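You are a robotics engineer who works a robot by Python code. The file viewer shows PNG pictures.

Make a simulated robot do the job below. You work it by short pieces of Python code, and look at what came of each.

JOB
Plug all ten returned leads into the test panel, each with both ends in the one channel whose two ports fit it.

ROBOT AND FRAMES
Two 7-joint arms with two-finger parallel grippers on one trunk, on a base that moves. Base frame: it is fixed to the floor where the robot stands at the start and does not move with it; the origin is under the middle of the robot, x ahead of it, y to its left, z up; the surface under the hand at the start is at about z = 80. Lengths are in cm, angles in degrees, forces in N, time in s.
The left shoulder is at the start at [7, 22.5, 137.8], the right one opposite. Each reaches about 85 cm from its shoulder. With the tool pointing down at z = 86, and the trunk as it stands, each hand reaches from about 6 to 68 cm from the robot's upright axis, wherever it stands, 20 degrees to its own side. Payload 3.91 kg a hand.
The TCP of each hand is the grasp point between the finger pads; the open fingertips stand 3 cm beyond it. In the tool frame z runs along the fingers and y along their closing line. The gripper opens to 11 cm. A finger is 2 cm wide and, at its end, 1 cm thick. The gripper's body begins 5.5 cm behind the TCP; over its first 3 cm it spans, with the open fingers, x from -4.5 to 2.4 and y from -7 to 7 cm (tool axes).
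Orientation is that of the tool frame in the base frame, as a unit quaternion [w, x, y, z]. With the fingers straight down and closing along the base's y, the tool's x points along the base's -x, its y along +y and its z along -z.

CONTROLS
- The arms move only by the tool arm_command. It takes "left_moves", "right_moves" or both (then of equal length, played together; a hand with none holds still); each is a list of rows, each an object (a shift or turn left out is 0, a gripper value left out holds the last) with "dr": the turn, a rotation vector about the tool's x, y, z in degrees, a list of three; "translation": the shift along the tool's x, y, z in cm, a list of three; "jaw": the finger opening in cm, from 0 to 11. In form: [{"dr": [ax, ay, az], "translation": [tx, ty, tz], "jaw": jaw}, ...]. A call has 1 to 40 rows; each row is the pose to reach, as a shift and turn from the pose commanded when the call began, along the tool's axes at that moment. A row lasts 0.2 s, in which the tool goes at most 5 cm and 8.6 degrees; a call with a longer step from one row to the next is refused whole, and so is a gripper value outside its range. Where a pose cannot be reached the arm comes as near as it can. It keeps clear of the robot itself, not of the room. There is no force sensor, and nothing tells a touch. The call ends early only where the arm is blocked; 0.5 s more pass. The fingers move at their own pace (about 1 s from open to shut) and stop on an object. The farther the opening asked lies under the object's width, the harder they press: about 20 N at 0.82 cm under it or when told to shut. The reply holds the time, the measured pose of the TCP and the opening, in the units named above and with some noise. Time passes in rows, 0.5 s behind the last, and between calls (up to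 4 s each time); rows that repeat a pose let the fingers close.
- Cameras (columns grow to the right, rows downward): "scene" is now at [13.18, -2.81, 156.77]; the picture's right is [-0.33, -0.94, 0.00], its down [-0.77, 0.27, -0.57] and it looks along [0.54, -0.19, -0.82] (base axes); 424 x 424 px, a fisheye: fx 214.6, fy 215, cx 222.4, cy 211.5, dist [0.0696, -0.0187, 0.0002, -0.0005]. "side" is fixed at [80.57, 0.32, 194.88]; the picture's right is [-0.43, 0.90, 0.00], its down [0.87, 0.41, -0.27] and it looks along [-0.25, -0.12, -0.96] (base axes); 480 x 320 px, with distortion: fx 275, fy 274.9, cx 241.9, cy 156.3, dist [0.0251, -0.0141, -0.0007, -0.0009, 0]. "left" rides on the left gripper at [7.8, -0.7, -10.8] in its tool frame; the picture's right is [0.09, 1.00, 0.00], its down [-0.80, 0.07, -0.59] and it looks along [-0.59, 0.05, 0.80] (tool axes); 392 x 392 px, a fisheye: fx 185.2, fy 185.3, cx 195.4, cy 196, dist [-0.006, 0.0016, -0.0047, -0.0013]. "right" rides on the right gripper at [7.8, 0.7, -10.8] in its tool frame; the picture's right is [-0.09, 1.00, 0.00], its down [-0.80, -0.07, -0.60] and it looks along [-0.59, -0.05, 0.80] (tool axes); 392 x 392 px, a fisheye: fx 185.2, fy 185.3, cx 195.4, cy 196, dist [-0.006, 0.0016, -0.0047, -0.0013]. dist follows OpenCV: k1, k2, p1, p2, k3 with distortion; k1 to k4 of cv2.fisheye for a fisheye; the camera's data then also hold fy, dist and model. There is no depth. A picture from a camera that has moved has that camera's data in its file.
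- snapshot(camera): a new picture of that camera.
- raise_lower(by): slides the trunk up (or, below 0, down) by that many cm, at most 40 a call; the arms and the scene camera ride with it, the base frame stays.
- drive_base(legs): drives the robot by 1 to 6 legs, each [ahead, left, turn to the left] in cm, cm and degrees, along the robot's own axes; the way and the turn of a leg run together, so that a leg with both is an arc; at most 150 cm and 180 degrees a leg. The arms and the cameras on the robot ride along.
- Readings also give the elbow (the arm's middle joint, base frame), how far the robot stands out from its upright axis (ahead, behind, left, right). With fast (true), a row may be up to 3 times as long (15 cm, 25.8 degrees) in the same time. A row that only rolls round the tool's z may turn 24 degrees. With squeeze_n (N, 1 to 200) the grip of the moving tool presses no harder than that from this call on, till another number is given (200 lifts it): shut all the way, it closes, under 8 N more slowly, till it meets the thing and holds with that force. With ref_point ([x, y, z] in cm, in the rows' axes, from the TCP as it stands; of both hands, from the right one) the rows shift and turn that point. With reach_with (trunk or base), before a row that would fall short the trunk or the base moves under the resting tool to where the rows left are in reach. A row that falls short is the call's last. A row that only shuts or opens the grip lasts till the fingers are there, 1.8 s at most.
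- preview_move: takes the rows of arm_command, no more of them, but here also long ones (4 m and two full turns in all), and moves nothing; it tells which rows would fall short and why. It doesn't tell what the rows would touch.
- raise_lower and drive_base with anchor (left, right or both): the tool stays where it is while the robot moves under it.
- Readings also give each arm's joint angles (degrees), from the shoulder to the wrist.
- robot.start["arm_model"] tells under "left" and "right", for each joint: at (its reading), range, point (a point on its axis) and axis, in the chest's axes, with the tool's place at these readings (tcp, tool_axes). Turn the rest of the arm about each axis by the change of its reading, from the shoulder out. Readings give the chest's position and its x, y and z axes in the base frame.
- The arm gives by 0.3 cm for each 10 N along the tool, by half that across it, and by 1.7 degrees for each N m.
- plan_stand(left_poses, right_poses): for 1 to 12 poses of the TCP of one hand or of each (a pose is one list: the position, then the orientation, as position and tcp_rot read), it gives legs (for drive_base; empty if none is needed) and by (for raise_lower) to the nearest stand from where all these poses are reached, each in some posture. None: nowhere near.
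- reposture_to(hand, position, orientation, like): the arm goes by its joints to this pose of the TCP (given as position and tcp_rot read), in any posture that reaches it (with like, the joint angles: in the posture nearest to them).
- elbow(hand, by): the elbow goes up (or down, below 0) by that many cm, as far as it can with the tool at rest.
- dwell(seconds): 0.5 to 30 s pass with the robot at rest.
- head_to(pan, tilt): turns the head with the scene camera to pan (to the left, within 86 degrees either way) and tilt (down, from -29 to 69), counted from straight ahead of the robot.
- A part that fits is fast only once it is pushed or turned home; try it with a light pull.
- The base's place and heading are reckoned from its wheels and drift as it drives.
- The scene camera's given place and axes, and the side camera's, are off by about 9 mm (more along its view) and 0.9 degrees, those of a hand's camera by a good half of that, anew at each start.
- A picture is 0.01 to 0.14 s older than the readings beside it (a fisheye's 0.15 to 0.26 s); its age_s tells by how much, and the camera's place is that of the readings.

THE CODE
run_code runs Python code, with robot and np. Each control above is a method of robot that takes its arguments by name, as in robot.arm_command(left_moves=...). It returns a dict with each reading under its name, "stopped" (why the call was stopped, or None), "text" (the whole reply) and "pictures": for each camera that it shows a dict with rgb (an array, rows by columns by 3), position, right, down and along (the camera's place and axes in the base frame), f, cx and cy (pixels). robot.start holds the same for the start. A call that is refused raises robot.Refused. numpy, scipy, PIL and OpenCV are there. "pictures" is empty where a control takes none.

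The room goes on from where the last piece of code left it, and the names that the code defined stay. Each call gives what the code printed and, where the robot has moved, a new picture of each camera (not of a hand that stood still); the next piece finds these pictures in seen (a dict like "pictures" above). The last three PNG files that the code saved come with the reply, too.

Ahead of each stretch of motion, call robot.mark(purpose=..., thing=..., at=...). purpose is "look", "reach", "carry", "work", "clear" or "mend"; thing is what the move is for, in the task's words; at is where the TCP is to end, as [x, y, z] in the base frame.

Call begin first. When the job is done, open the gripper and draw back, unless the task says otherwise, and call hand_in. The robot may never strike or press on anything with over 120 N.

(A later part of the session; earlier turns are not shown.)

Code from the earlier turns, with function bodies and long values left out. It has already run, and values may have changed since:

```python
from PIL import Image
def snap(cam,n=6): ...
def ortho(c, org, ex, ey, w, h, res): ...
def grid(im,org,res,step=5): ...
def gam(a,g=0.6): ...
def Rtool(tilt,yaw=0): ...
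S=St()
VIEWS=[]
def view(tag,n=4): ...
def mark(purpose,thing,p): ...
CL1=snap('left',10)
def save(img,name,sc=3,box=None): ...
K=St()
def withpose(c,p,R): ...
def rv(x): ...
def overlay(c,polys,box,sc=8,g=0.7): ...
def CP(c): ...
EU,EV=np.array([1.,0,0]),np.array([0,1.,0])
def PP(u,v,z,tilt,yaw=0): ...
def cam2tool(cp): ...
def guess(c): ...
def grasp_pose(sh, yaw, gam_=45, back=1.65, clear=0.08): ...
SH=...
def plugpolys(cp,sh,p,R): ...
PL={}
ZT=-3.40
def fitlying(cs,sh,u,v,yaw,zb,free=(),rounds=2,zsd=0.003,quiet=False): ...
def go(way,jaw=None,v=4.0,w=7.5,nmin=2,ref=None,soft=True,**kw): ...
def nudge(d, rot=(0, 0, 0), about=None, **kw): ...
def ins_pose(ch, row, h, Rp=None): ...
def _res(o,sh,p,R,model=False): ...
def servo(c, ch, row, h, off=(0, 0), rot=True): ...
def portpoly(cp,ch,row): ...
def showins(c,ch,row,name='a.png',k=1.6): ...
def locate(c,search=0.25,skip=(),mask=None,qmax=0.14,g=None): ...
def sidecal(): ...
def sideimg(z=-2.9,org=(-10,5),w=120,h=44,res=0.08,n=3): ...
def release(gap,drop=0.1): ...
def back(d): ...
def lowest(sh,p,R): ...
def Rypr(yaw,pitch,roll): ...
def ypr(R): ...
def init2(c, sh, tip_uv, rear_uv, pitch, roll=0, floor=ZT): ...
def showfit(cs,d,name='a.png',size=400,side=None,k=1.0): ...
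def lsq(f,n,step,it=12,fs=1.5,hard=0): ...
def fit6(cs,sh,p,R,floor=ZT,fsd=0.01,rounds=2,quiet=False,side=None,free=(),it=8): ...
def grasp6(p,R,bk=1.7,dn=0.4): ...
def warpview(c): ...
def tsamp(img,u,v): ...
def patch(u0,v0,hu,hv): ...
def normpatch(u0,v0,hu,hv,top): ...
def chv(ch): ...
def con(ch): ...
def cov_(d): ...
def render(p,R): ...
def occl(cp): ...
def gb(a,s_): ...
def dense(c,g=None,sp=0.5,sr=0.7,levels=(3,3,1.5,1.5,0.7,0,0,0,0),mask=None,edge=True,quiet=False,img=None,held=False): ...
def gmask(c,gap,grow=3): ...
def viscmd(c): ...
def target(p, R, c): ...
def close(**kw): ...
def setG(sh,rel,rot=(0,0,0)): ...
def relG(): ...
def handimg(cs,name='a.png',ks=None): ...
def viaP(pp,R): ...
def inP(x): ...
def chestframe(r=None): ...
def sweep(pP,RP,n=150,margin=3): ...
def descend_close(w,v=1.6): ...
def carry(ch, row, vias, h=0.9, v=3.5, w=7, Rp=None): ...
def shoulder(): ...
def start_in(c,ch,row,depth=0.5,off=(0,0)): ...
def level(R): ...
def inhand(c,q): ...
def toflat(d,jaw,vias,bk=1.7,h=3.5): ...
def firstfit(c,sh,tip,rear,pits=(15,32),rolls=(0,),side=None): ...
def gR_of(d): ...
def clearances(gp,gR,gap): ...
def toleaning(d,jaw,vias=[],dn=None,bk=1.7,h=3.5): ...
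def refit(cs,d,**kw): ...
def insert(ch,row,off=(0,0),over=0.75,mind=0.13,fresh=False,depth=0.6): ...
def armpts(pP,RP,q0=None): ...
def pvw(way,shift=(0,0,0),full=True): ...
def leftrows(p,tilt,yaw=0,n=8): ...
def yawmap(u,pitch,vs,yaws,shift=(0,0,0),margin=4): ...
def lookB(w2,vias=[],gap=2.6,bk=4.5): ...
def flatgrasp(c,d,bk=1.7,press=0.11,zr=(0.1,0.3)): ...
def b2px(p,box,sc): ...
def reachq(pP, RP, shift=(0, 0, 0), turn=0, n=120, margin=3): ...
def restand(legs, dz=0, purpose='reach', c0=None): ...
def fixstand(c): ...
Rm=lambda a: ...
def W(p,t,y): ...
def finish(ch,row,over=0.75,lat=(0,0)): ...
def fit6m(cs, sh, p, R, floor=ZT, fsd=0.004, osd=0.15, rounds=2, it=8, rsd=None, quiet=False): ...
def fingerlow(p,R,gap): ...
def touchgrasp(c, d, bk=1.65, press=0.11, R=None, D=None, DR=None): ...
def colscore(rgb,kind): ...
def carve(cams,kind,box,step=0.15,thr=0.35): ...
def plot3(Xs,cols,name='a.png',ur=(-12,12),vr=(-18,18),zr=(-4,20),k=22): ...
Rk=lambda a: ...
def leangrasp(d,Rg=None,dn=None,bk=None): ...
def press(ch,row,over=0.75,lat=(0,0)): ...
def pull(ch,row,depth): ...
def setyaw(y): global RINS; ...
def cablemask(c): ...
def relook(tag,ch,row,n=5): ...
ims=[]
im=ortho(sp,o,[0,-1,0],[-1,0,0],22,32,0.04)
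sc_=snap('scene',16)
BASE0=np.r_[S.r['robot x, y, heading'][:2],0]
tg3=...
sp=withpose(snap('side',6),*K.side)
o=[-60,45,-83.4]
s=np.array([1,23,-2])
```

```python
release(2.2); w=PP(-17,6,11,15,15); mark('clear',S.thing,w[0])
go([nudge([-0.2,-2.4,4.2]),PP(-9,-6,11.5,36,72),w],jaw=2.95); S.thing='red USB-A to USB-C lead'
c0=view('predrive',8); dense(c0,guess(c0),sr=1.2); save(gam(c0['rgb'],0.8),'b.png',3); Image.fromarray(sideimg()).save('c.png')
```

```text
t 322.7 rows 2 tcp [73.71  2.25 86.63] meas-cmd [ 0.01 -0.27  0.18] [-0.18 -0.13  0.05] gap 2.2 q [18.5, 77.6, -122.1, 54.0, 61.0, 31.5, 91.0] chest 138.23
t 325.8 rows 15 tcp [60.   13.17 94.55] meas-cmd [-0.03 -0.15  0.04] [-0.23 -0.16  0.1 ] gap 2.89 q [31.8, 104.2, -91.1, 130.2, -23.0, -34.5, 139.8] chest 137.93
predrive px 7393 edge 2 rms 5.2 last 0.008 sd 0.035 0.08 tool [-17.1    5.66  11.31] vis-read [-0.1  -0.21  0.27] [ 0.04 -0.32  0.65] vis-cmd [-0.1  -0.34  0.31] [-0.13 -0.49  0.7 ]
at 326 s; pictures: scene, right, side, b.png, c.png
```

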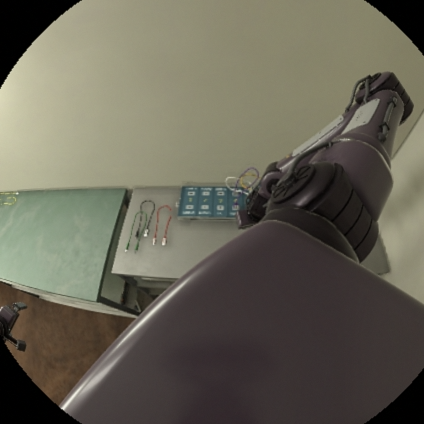

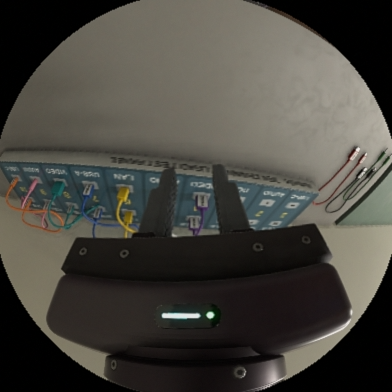

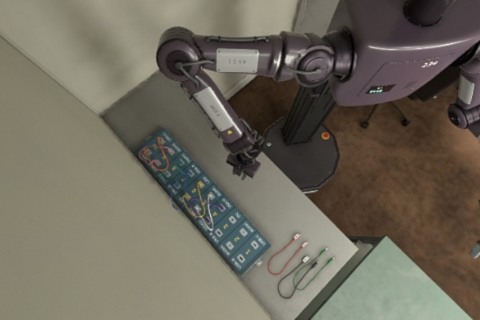

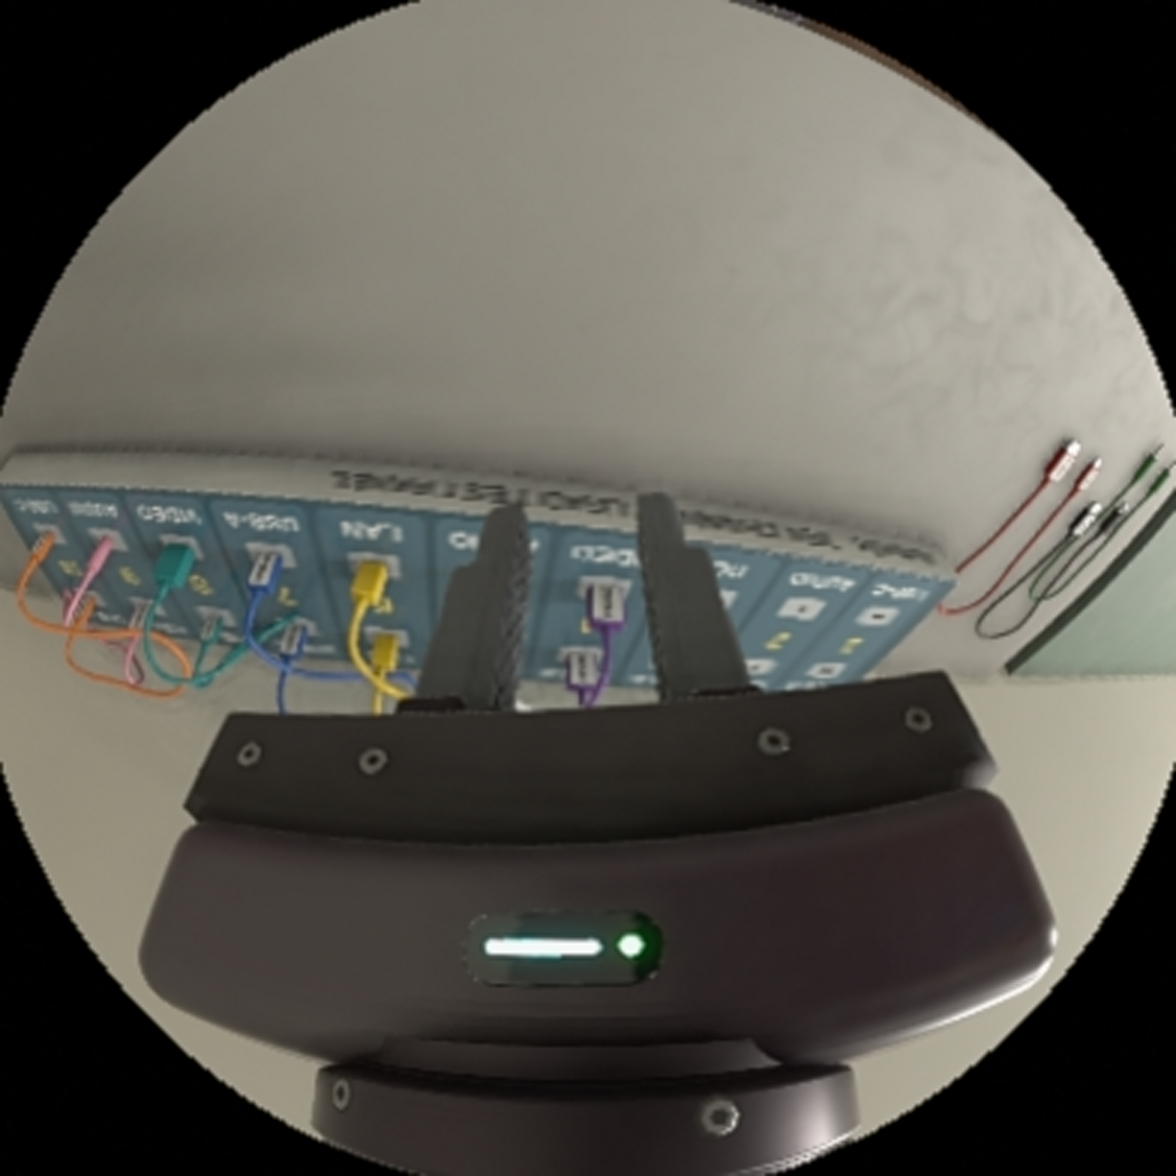

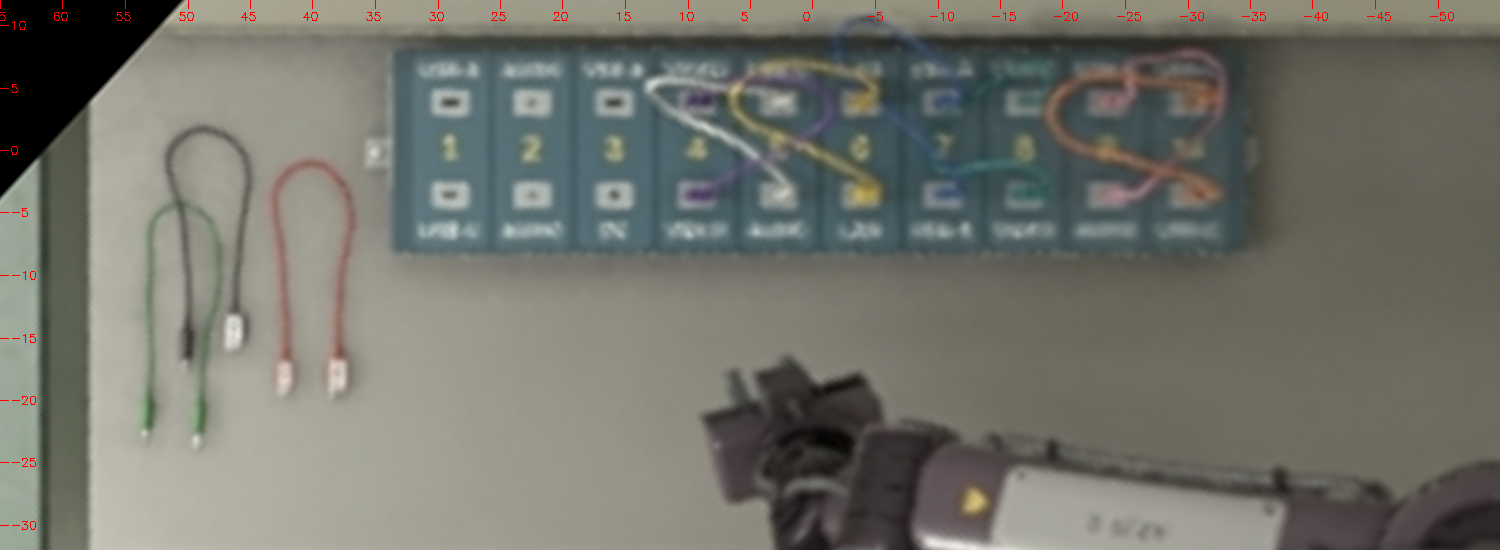

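```python
c=restand([[19.85,11.7,0]],0,c0=c0); S.carry=(np.array([-0.35,0.02,0.19]),rv([-0.15,-0.05,0.0])); fixstand(c)
save(gam(c['rgb'],0.8),'b.png',3); cP=c
```

```text
328.2 None [28.36, 32.93, 34.4] [28.49, 32.82, 137.9]
postdrive px 6855 edge 0 rms 5.6 last 0.002 sd 0.038 0.07 tool [-15.97  28.86  11.26] vis-read [-0.21  0.23  0.12] [-0.23  0.13  0.05] vis-cmd [-0.21  0.1   0.15] [-0.4  -0.04  0.1 ]
panel moved by [-0.24 -0.15  0.07] [ 0.01 -0.2  -0.05]
vis-cmd now [-0.35 -0.11  0.23]
at 328 s; pictures: scene, right, left, side, a.png, b.png
```

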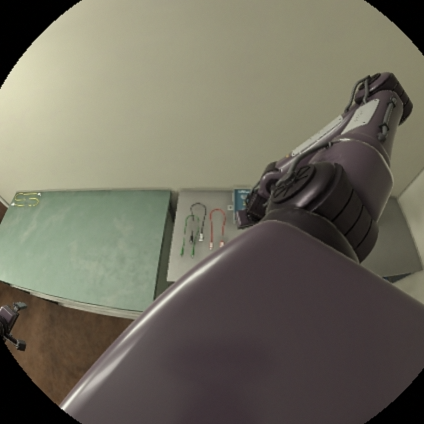

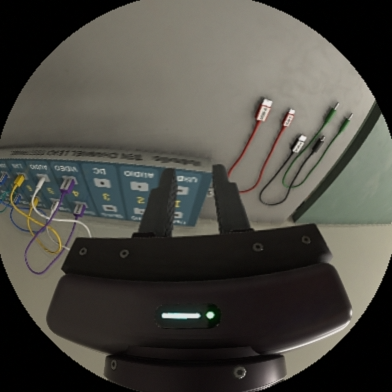

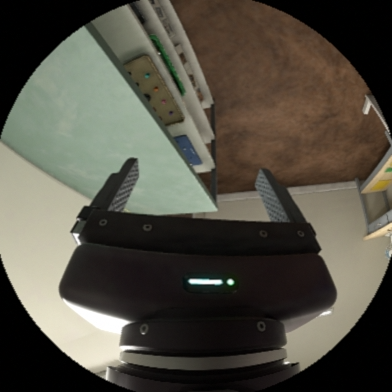

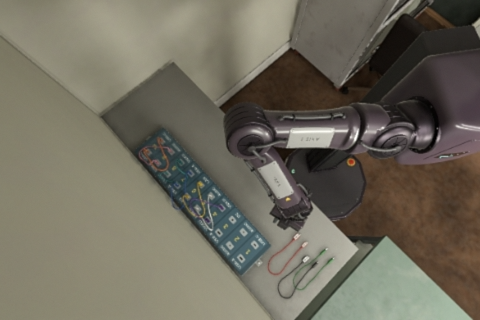

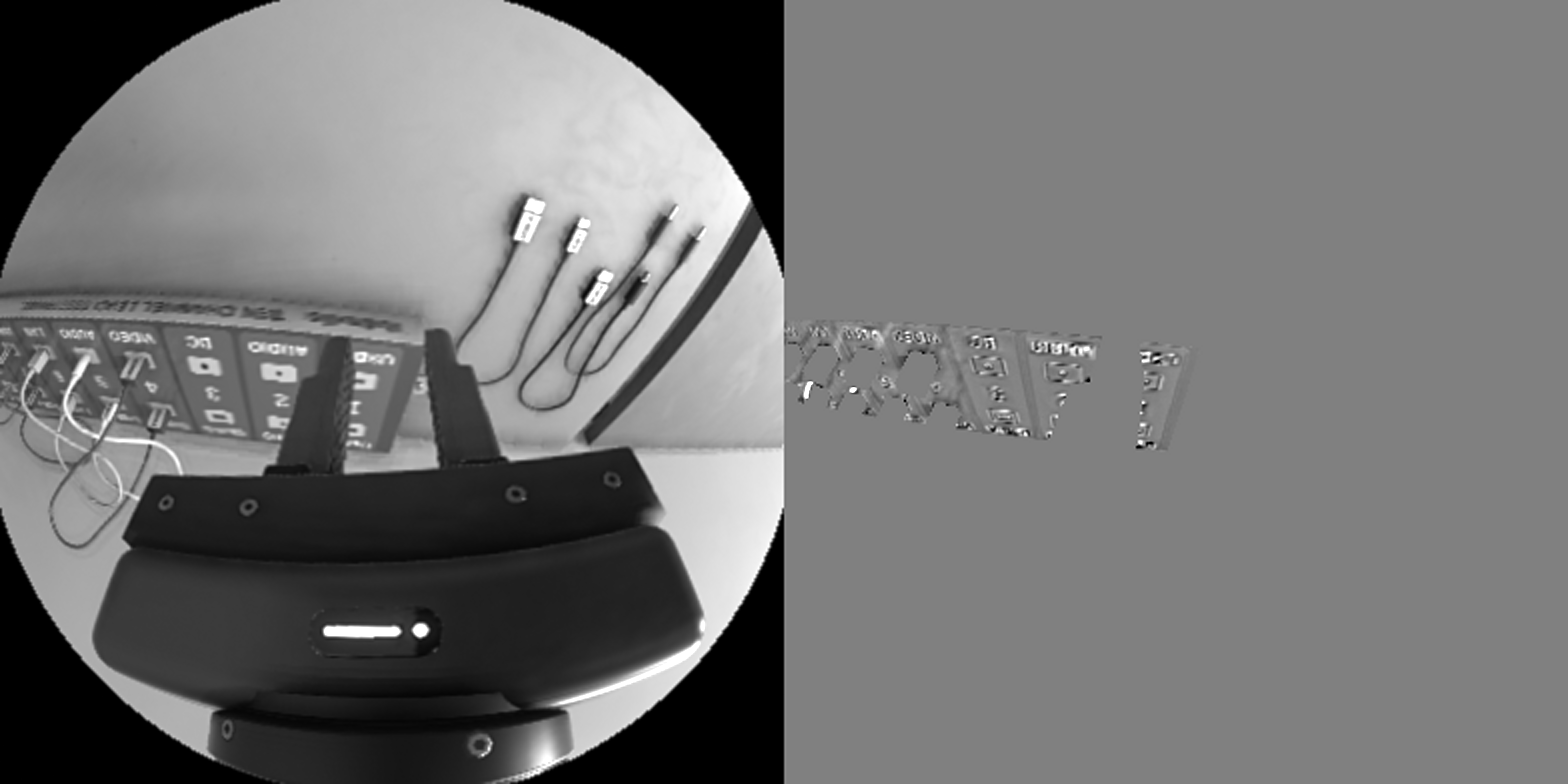

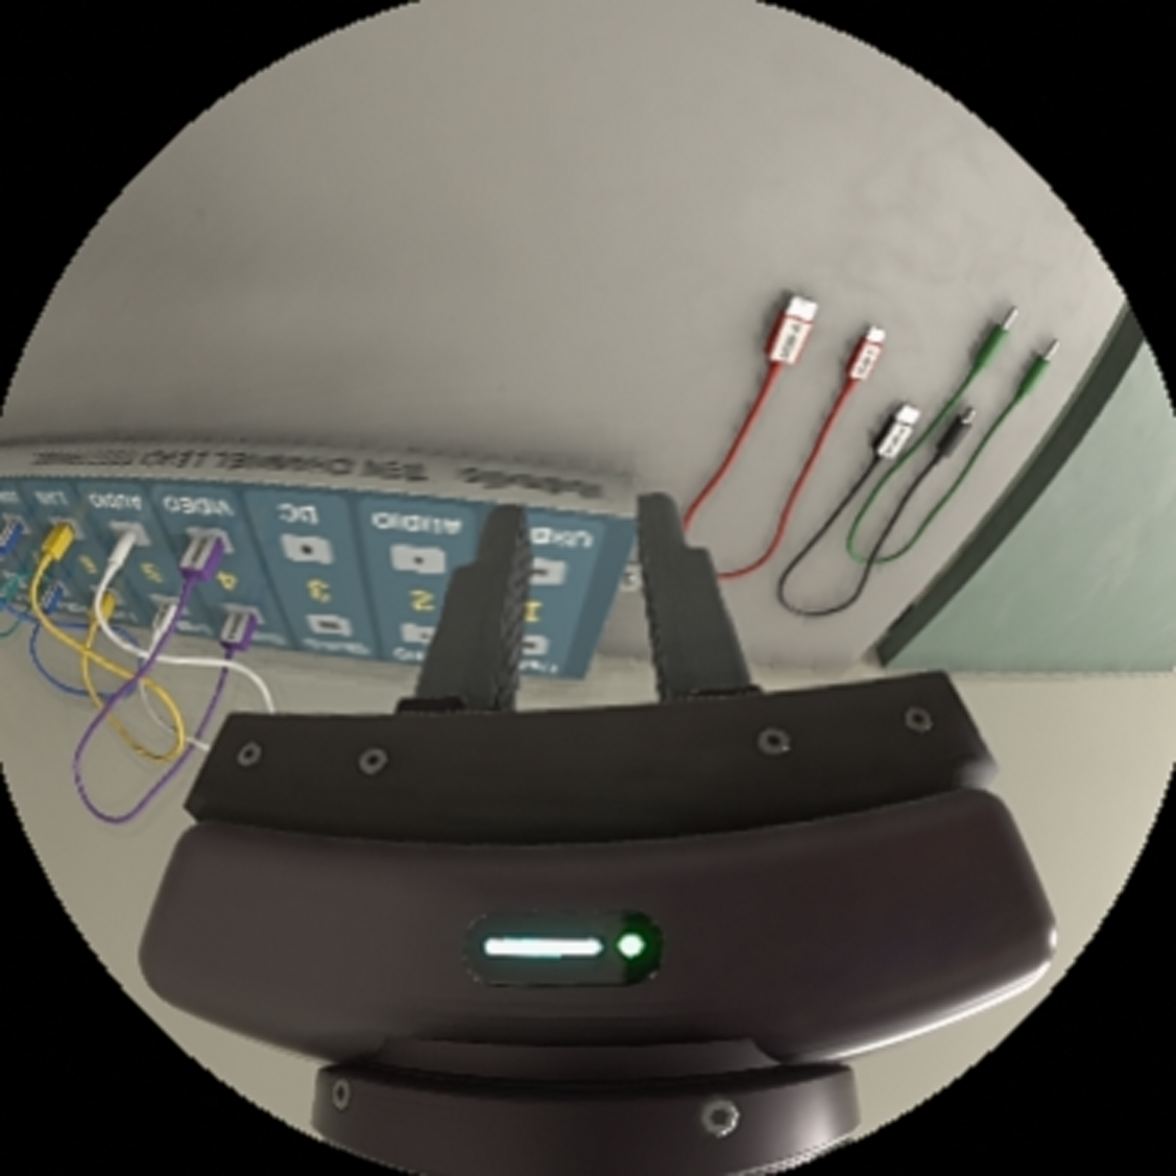

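```python
for k,sh,u,v,y in (('redA','USBA',-19,37.9,0),('redC','USBC',-18.9,42.1,0),('blkA','USBA',-15.1,46.2,-3),('blkD','DC',-16.4,50.0,0),('grnR','AUD',-22.4,49.0,-3),('grnL','AUD',-22.2,53.1,-3)):
    PL[k]=fitlying([cP],SH[sh],u,v,y,ZT,rounds=3)
im=overlay(CP(cP),sum([plugpolys(CP(cP),PL[k]['sh'],PL[k]['p'],PL[k]['R']) for k in('redA','redC','blkA','blkD','grnR','grnL')],[]),(245,90,365,170),11,0.9); Image.fromarray(im).save('a.png')
o=[-11,46,ZT+0.2]; Image.fromarray(grid(gam(ortho(CP(cP),o,[0,-1,0],[-1,0,0],22,30,0.03),0.85),o,0.03,1)).save('b.png')
```

```text
u -19.054 v 38.059 yaw 0.6 bottom -3.403 axis -3.001 top -2.598 {} rms 0.71 sd [0.004 0.004 0.125 0.003] 1
u -19.049 v 42.328 yaw 0.3 bottom -3.401 axis -3.101 top -2.801 {} rms 0.79 sd [0.006 0.007 0.197 0.003] 1
u -14.758 v 46.525 yaw -7.7 bottom -3.401 axis -2.999 top -2.596 {} rms 1.59 sd [0.01  0.009 0.315 0.003] 1
u -16.697 v 50.078 yaw -0.7 bottom -3.401 axis -2.876 top -2.351 {} rms 0.83 sd [0.02  0.011 0.294 0.003] 1
u -22.626 v 49.086 yaw -2.3 bottom -3.400 axis -2.960 top -2.520 {} rms 0.73 sd [0.018 0.009 0.236 0.003] 1
u -22.418 v 53.275 yaw -2.6 bottom -3.400 axis -2.960 top -2.520 {} rms 0.70 sd [0.02  0.012 0.303 0.003] 1
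at 328 s; pictures: a.png, b.png
```

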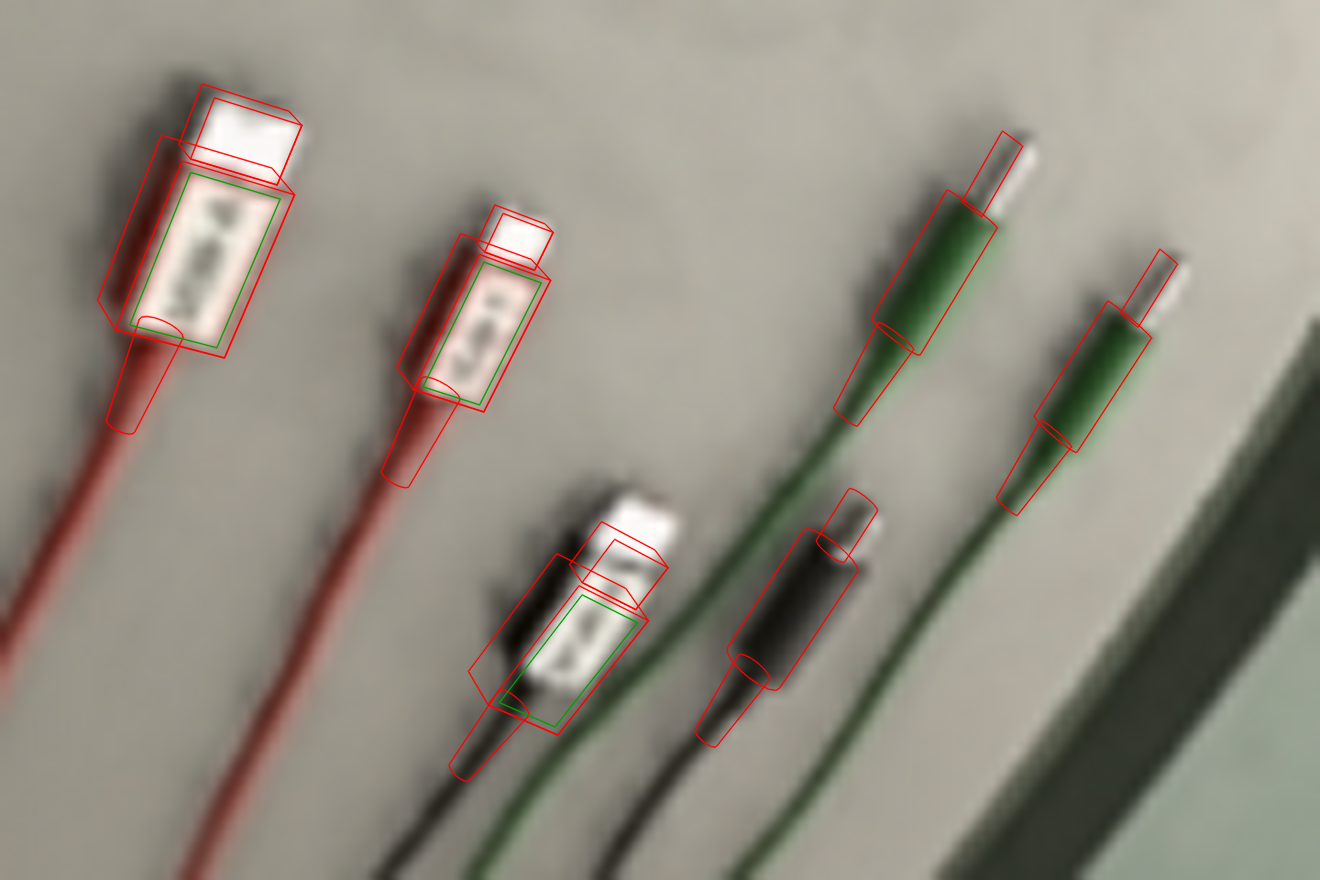

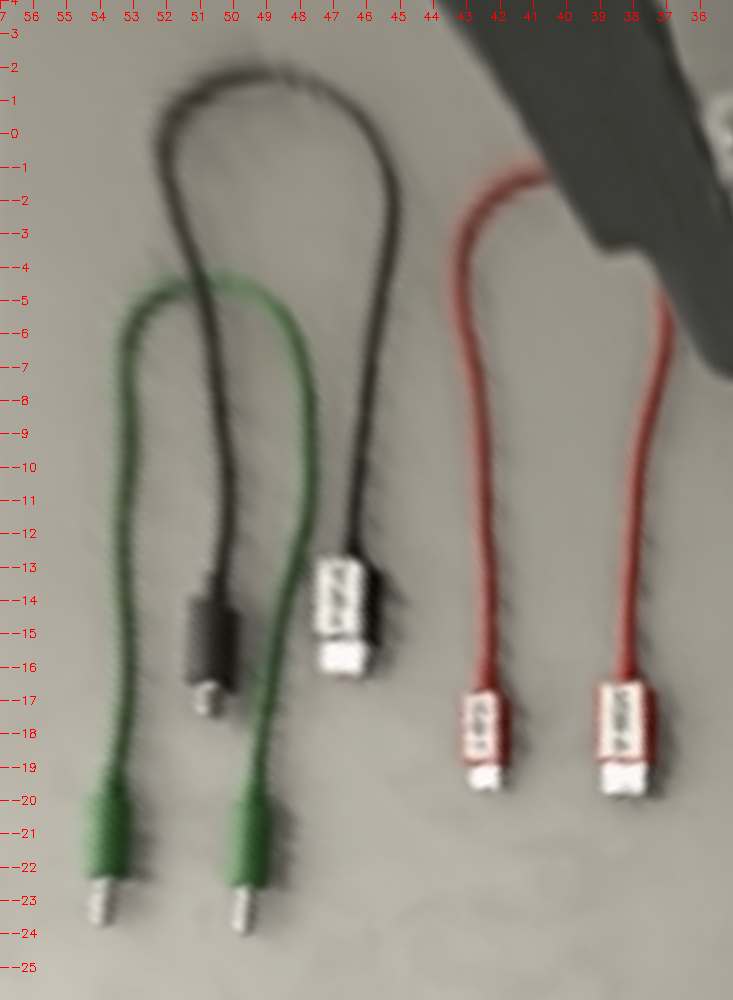

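```python
PL['blkA']=fitlying([cP],SH['USBA'],-15.45,46.35,-1,ZT,rounds=3)
S.DP=np.array([-0.22,-0.15,0.18])
c,d2=toflat(PL['redA'],2.9,[PP(-16.5,34,7,-15,8)],1.7)
o=[-15,46,ZT+0.2]; Image.fromarray(grid(gam(ortho(CP(c),o,[0,-1,0],[-1,0,0],22,22,0.025),0.85),o,0.025,1)).save('b.png')
```

```text
u -15.468 v 46.361 yaw -2.4 bottom -3.400 axis -2.998 top -2.595 {} rms 0.68 sd [0.005 0.007 0.201 0.003] 1
t 330.7 rows 11 tcp [61.64 45.01 86.28] meas-cmd [-0.02 -0.32 -0.05] [-0.04 -0.02  0.15] gap 2.89 q [45.5, 57.2, -87.1, 58.4, -76.8, 33.8, 137.0] chest 138.05
prepick px 2936 edge 12 rms 4.1 last 0.0 sd 0.051 0.07 tool [-15.66  38.02   2.92] vis-read [-0.26  0.15  0.28] [ 0.   -0.02 -0.01] vis-cmd [-0.24 -0.21  0.17] [-0.09 -0.06  0.13]
u -19.058 v 37.920 yaw 1.2 bottom -3.402 axis -3.000 top -2.597 {} rms 0.74 sd [0.003 0.003 0.098 0.003] 1
at 331 s; pictures: scene, right, side, a.png, b.png
```

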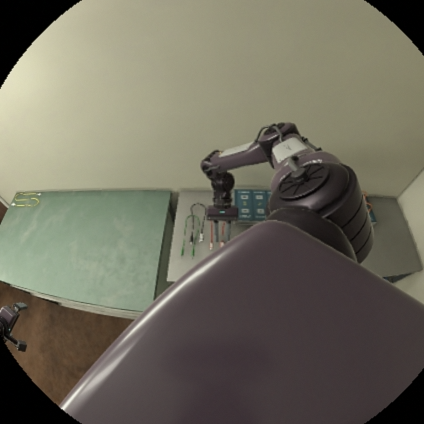

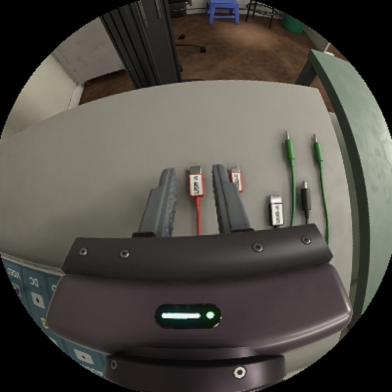

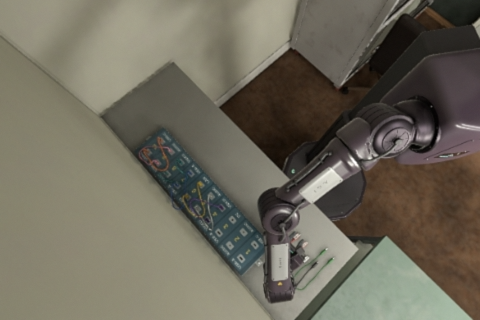

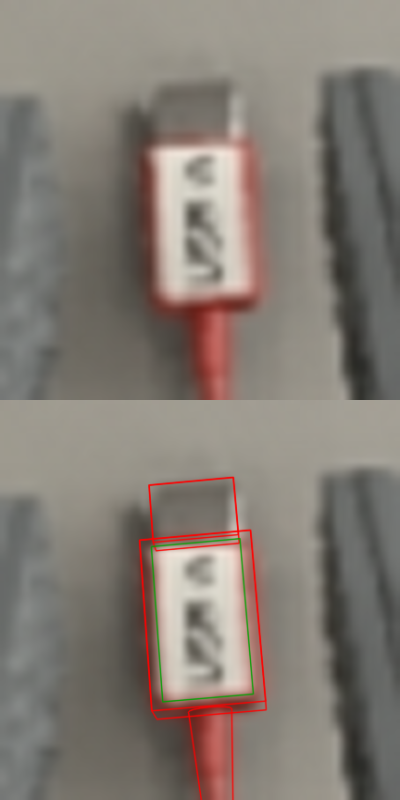

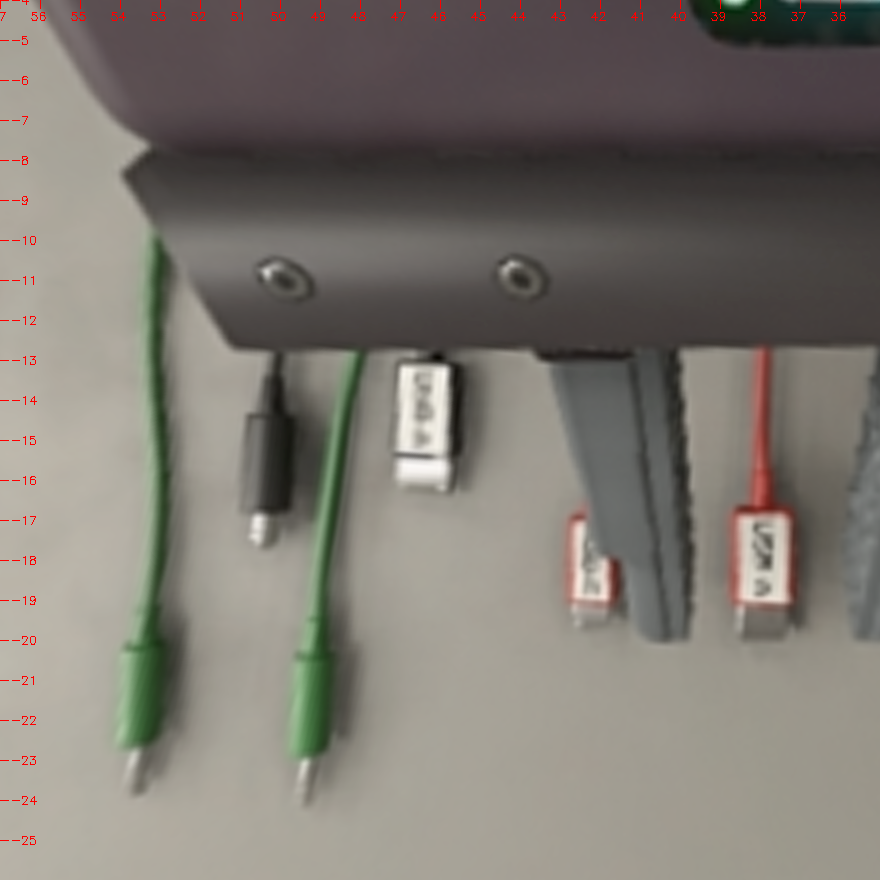

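```python
cRp=c; cg=flatgrasp(c,d2,1.7,press=0.12,zr=(0.15,0.25)); cRg=cg
```

```text
t 332.5 rows 6 tcp [61.42 45.06 82.86] meas-cmd [ 0.05 -0.21  0.14] [ 0.02  0.05 -0.17] gap 1.47 q [46.4, 50.9, -94.3, 49.5, -73.1, 38.5, 134.7] chest 137.8
grip px 2403 edge 11 rms 4.0 last 0.001 sd 0.063 0.12 tool [-15.88  37.98  -0.54] vis-read [-0.32  0.03  0.15] [0.01 0.07 0.03] vis-cmd [-0.17 -0.19  0.33] [-0.03  0.08 -0.09]
C1z 0.036 tcp z read 82.89
in hand: change [ 0.05   0.014 -0.001  0.218  0.183  0.049] rms 0.59 shoulder in tool [ 0.512 -0.014  3.962]
(array([1.75 , 0.014, 0.389]), array([0.2, 0.5, 0. ]))
at 333 s; pictures: scene, right, side, a.png
```

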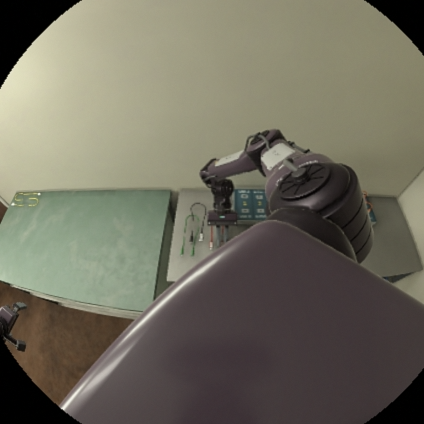

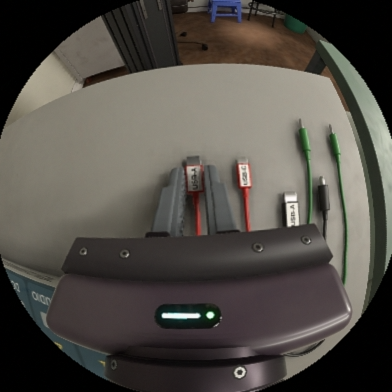

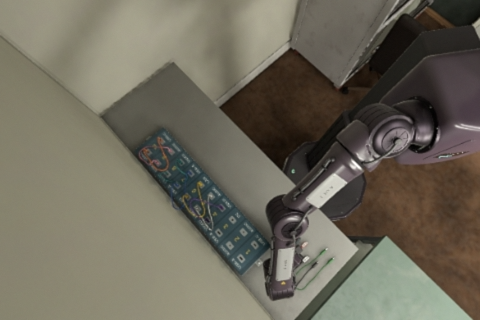

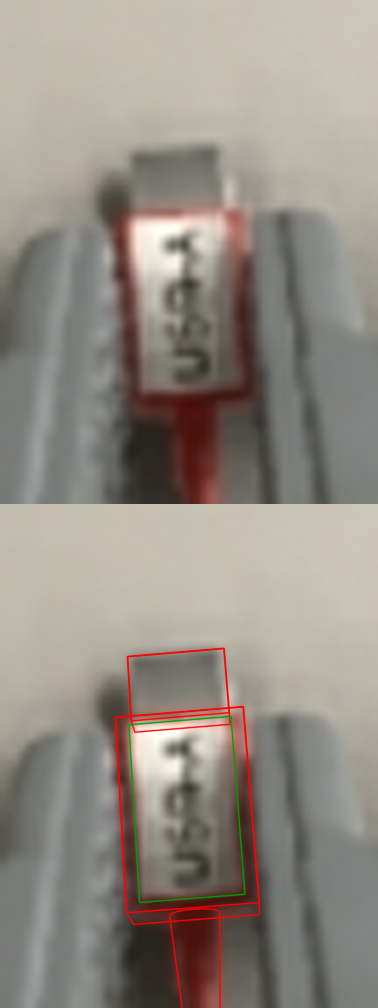

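```python
S.DI=np.array([-0.42,-0.22,0.28]); S.DR=np.array([-0.3,-0.25,-0.15])
c=carry(1,1,[([-19.3,37.3,1.5],0.1),([-16.5,31,8],0.55),([-8,28.8,5],0.92),([0.5,28.8,3],1.0)],h=0.9)
showins(c,1,1); Image.fromarray(sideimg(org=(-10,35),w=56,h=44,res=0.05,n=6)).save('c.png'); save(gam(c['rgb'],0.8),'b.png',3)
```

```text
t 336.7 rows 18 tcp [78.78 35.76 88.23] meas-cmd [ 0.15 -0.26 -0.01] [-0.23 -0.07  0.17] gap 1.46 q [28.2, 84.9, -93.9, 99.5, 5.7, -49.9, 135.1] chest 137.88
t 337.3 meas-cmd [ 0.13 -0.23 -0.02] [-0.23 -0.07  0.17] gap 1.46 [28.2, 84.9, -94.0, 99.5, 5.7, -49.9, 135.1]
preins px 30012 edge 1 rms 5.1 last 0.001 sd 0.006 0.03 tool [ 1.24 28.78  4.8 ] vis-read [-0.48 -0.01  0.2 ] [-0.26 -0.05 -0.18] vis-cmd [-0.37 -0.27  0.15] [-0.51 -0.13 -0.04]
  tip-port [ 0.043 -0.036  0.765] turn [-0.21  0.12  0.1 ]
at 338 s; pictures: scene, right, side, a.png, c.png, b.png
```

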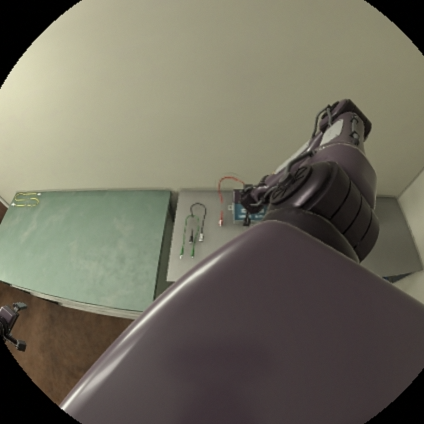

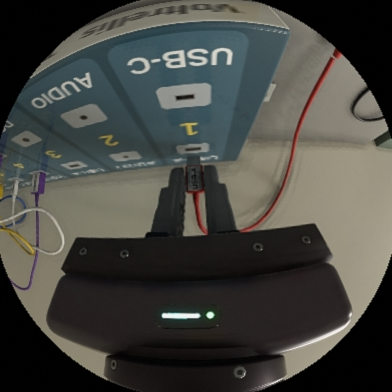

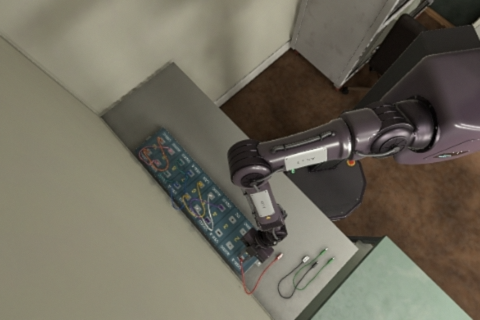

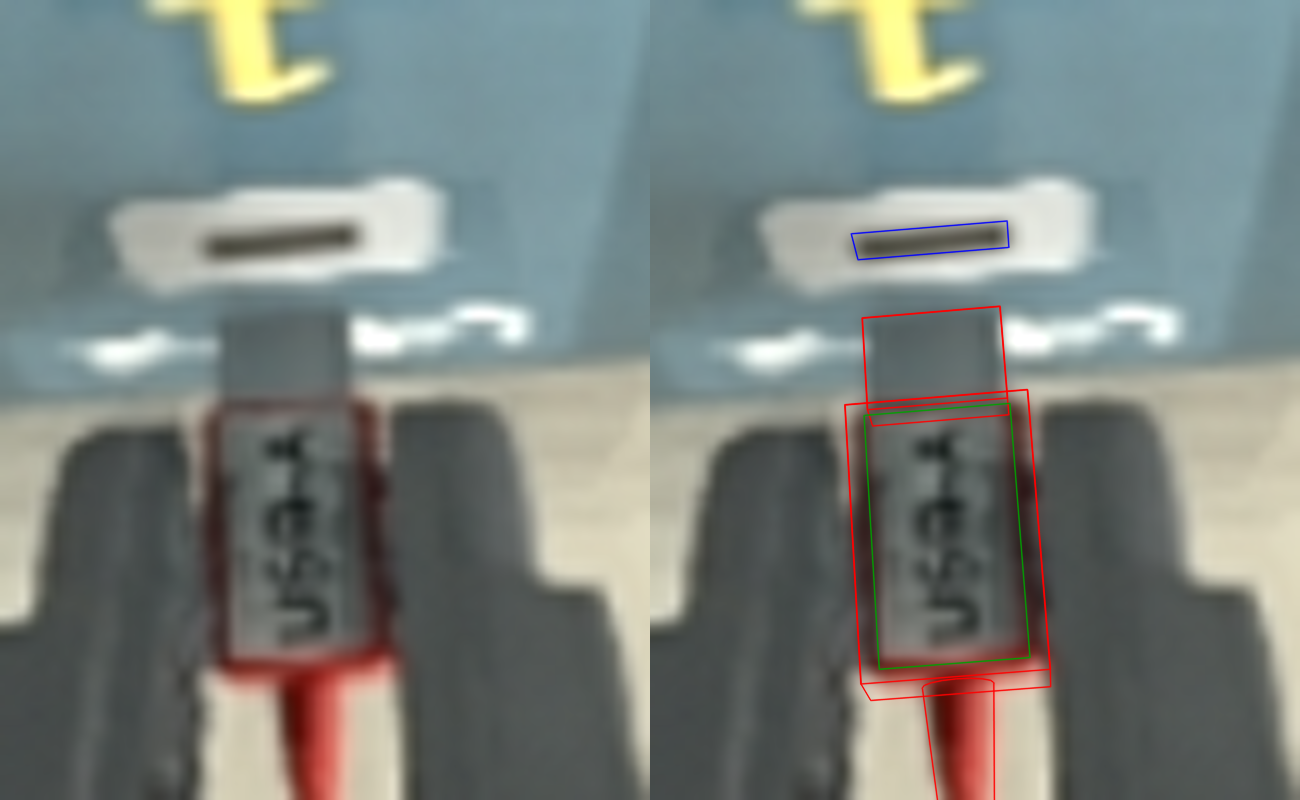

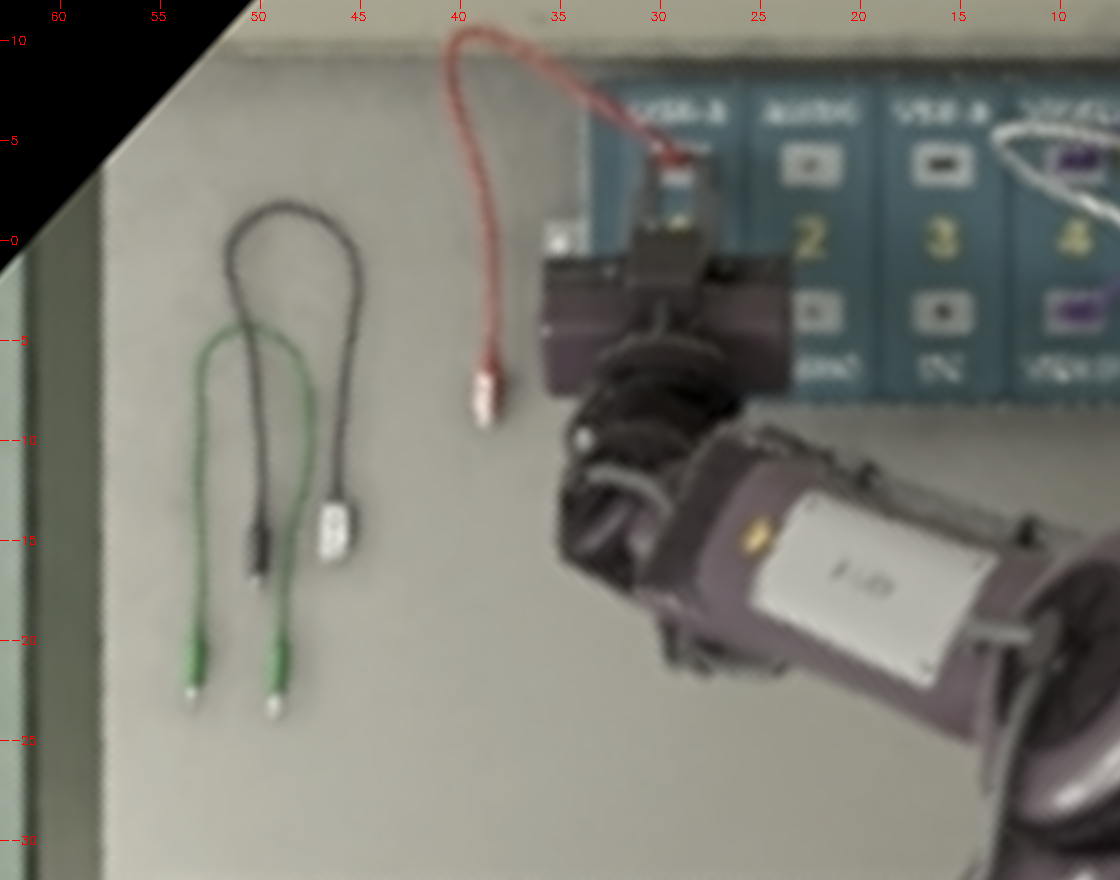

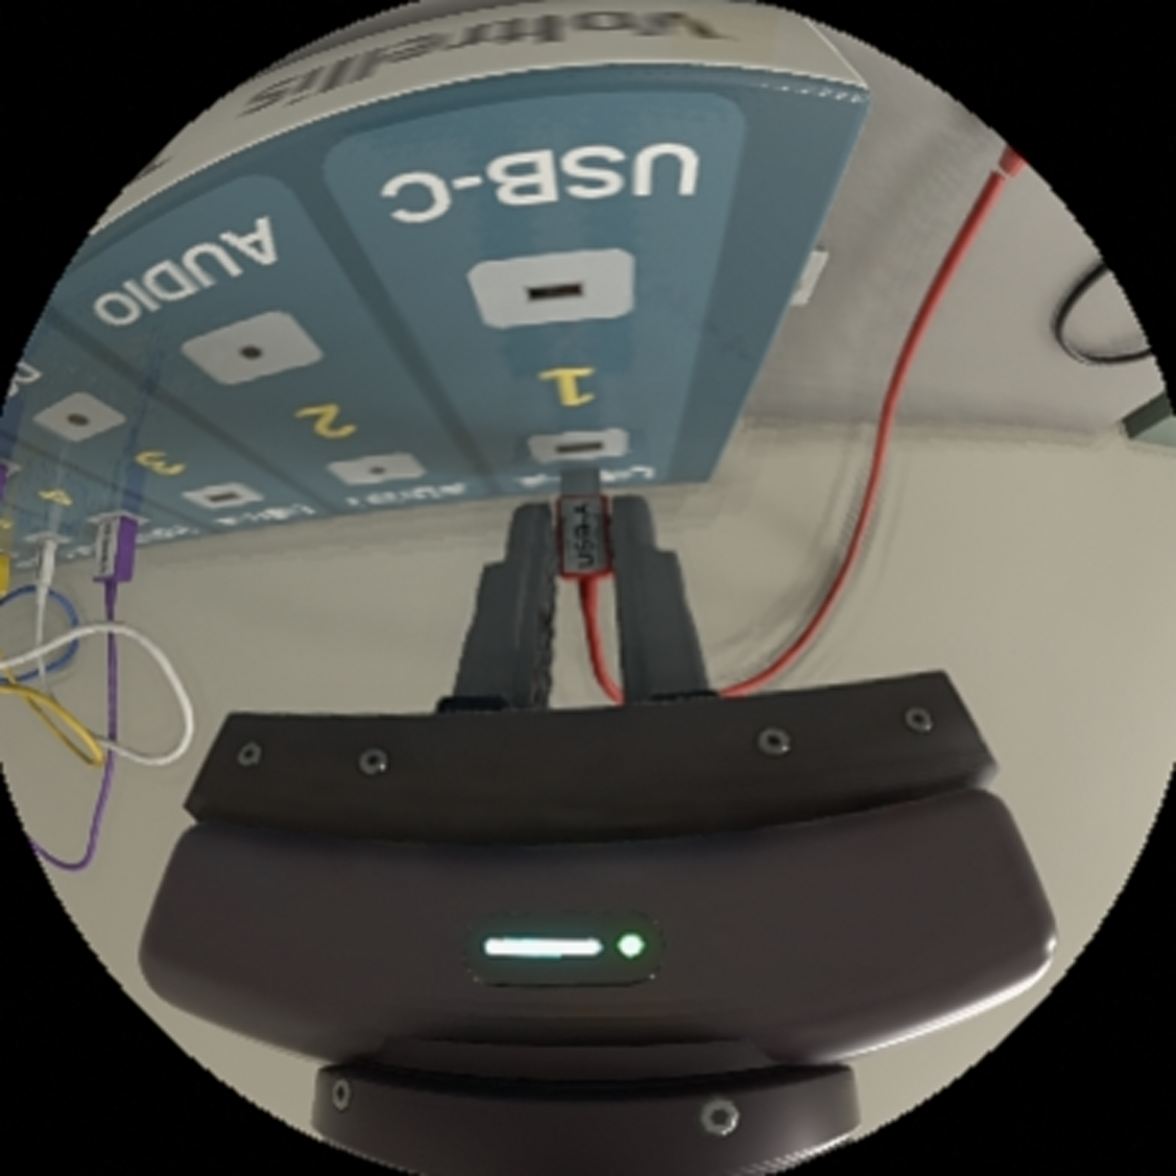

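```python
print(insert(1,1,mind=0.1))
```

```text
t 339.2 rows 6 tcp [78.66 35.91 87.11] meas-cmd [ 0.09 -0.15  0.24] [-0.05 -0.54 -0.12] gap 1.46 q [27.4, 82.7, -94.4, 97.3, 7.7, -50.2, 135.0] chest 138.06
in px 28758 edge 0 rms 4.6 last 0.003 sd 0.007 0.03 tool [ 1.17 28.83  3.78] vis-read [-0.47 -0.06  0.24] [-0.16 -0.09  0.03] vis-cmd [-0.39 -0.26  0.49] [-0.25 -0.69 -0.11]
  tip-port [ 0.021  0.04  -0.235] turn [ 0.26 -0.56 -0.06]
t 340.4 rows 5 tcp [78.65 35.81 86.48] meas-cmd [-0.   -0.25  0.58] [-0.28 -1.39 -0.09] gap 1.46 q [27.1, 81.5, -94.3, 95.7, 7.6, -49.9, 135.1] chest 138.07
home px 27744 edge 2 rms 4.7 last 0.004 sd 0.007 0.03 tool [ 1.16 28.85  3.2 ] vis-read [-0.47  0.04  0.29] [-0.17 -0.   -0.15] vis-cmd [-0.47 -0.24  0.89] [-0.46 -1.39 -0.28]
  tip-port [ 0.011  0.037 -0.808] turn [ 0.06 -0.57 -0.24]
t 341.3 rows 3 tcp [78.7  35.79 86.52] meas-cmd [ 0.12 -0.27 -0.31] [-0.11  0.12  0.05] gap 1.46 q [27.1, 82.2, -93.9, 96.6, 6.8, -49.7, 135.4] chest 137.97
pull px 28616 edge 2 rms 4.7 last 0.003 sd 0.007 0.03 tool [ 1.22 28.83  3.24] vis-read [-0.44  0.07  0.27] [-0.08  0.2  -0.18] vis-cmd [-0.33 -0.26 -0.  ] [-0.28  0.28 -0.21]
  tip-port [ 0.007  0.036 -0.809] turn [ 0.23  0.4  -0.16]
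depth 0.808 -> 0.809
True
at 341 s; pictures: scene, right, side, a.png
```

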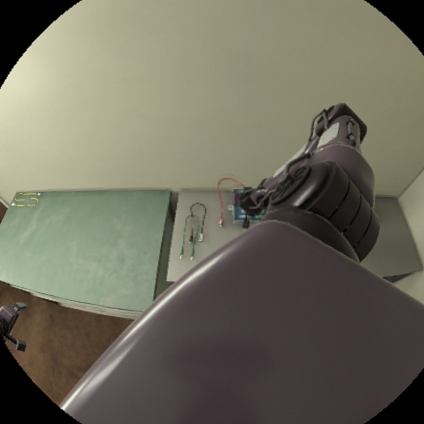

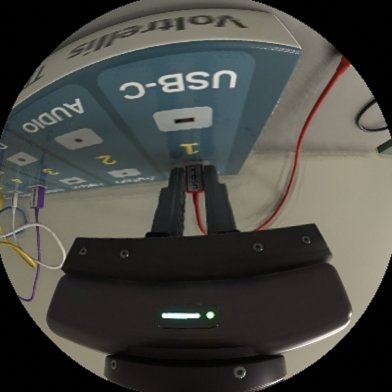

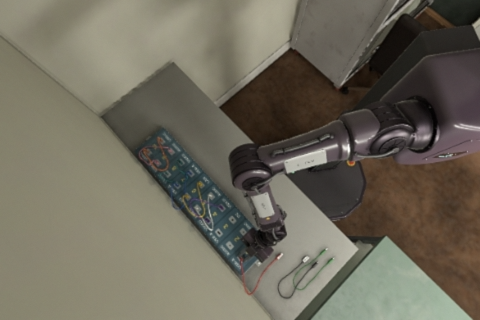

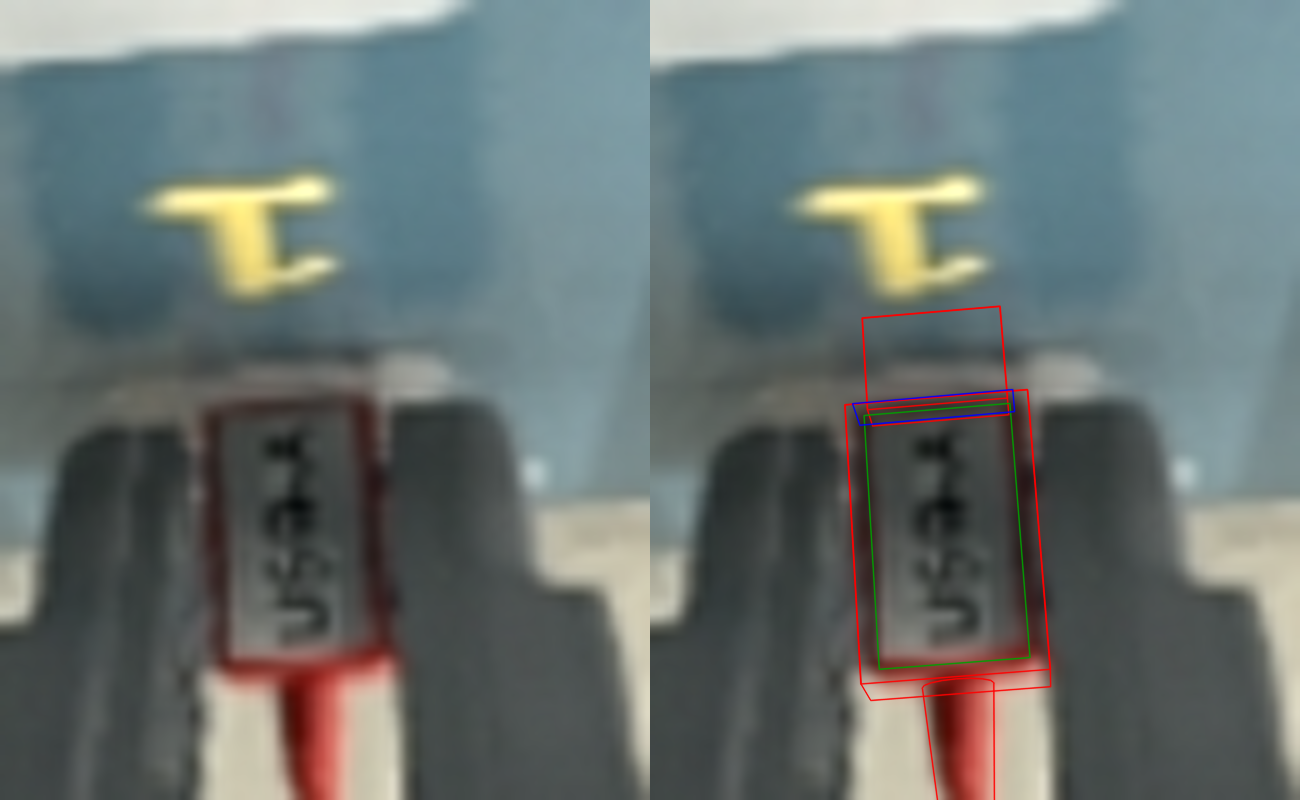

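```python
cB1=lookB(PP(-6.5,34.5,8.5,12,6),gap=2.7); spic=withpose(snap('side',8),*K.side)
```

```text
t 342.3 rows 2 tcp [78.65 35.78 86.67] meas-cmd [ 0.08 -0.29 -0.06] [-0.24 -0.32 -0.05] gap 2.65 q [27.0, 82.1, -94.0, 96.6, 7.5, -50.0, 135.1] chest 138.01
t 345.2 rows 9 tcp [70.61 41.14 92.  ] meas-cmd [ 0.06 -0.39 -0.08] [-0.06  0.05 -0.17] gap 2.65 q [37.7, 90.0, -80.1, 109.3, -43.7, -23.8, 153.1] chest 138.0
B px 11043 edge 0 rms 4.8 last 0.001 sd 0.031 0.05 tool [-6.85 34.33  8.72] vis-read [-0.37  0.18  0.26] [-0.19  0.02 -0.04] vis-cmd [-0.35 -0.17  0.22] [-0.36  0.   -0.18]
at 345 s; pictures: scene, right, side, b.png, c.png
```

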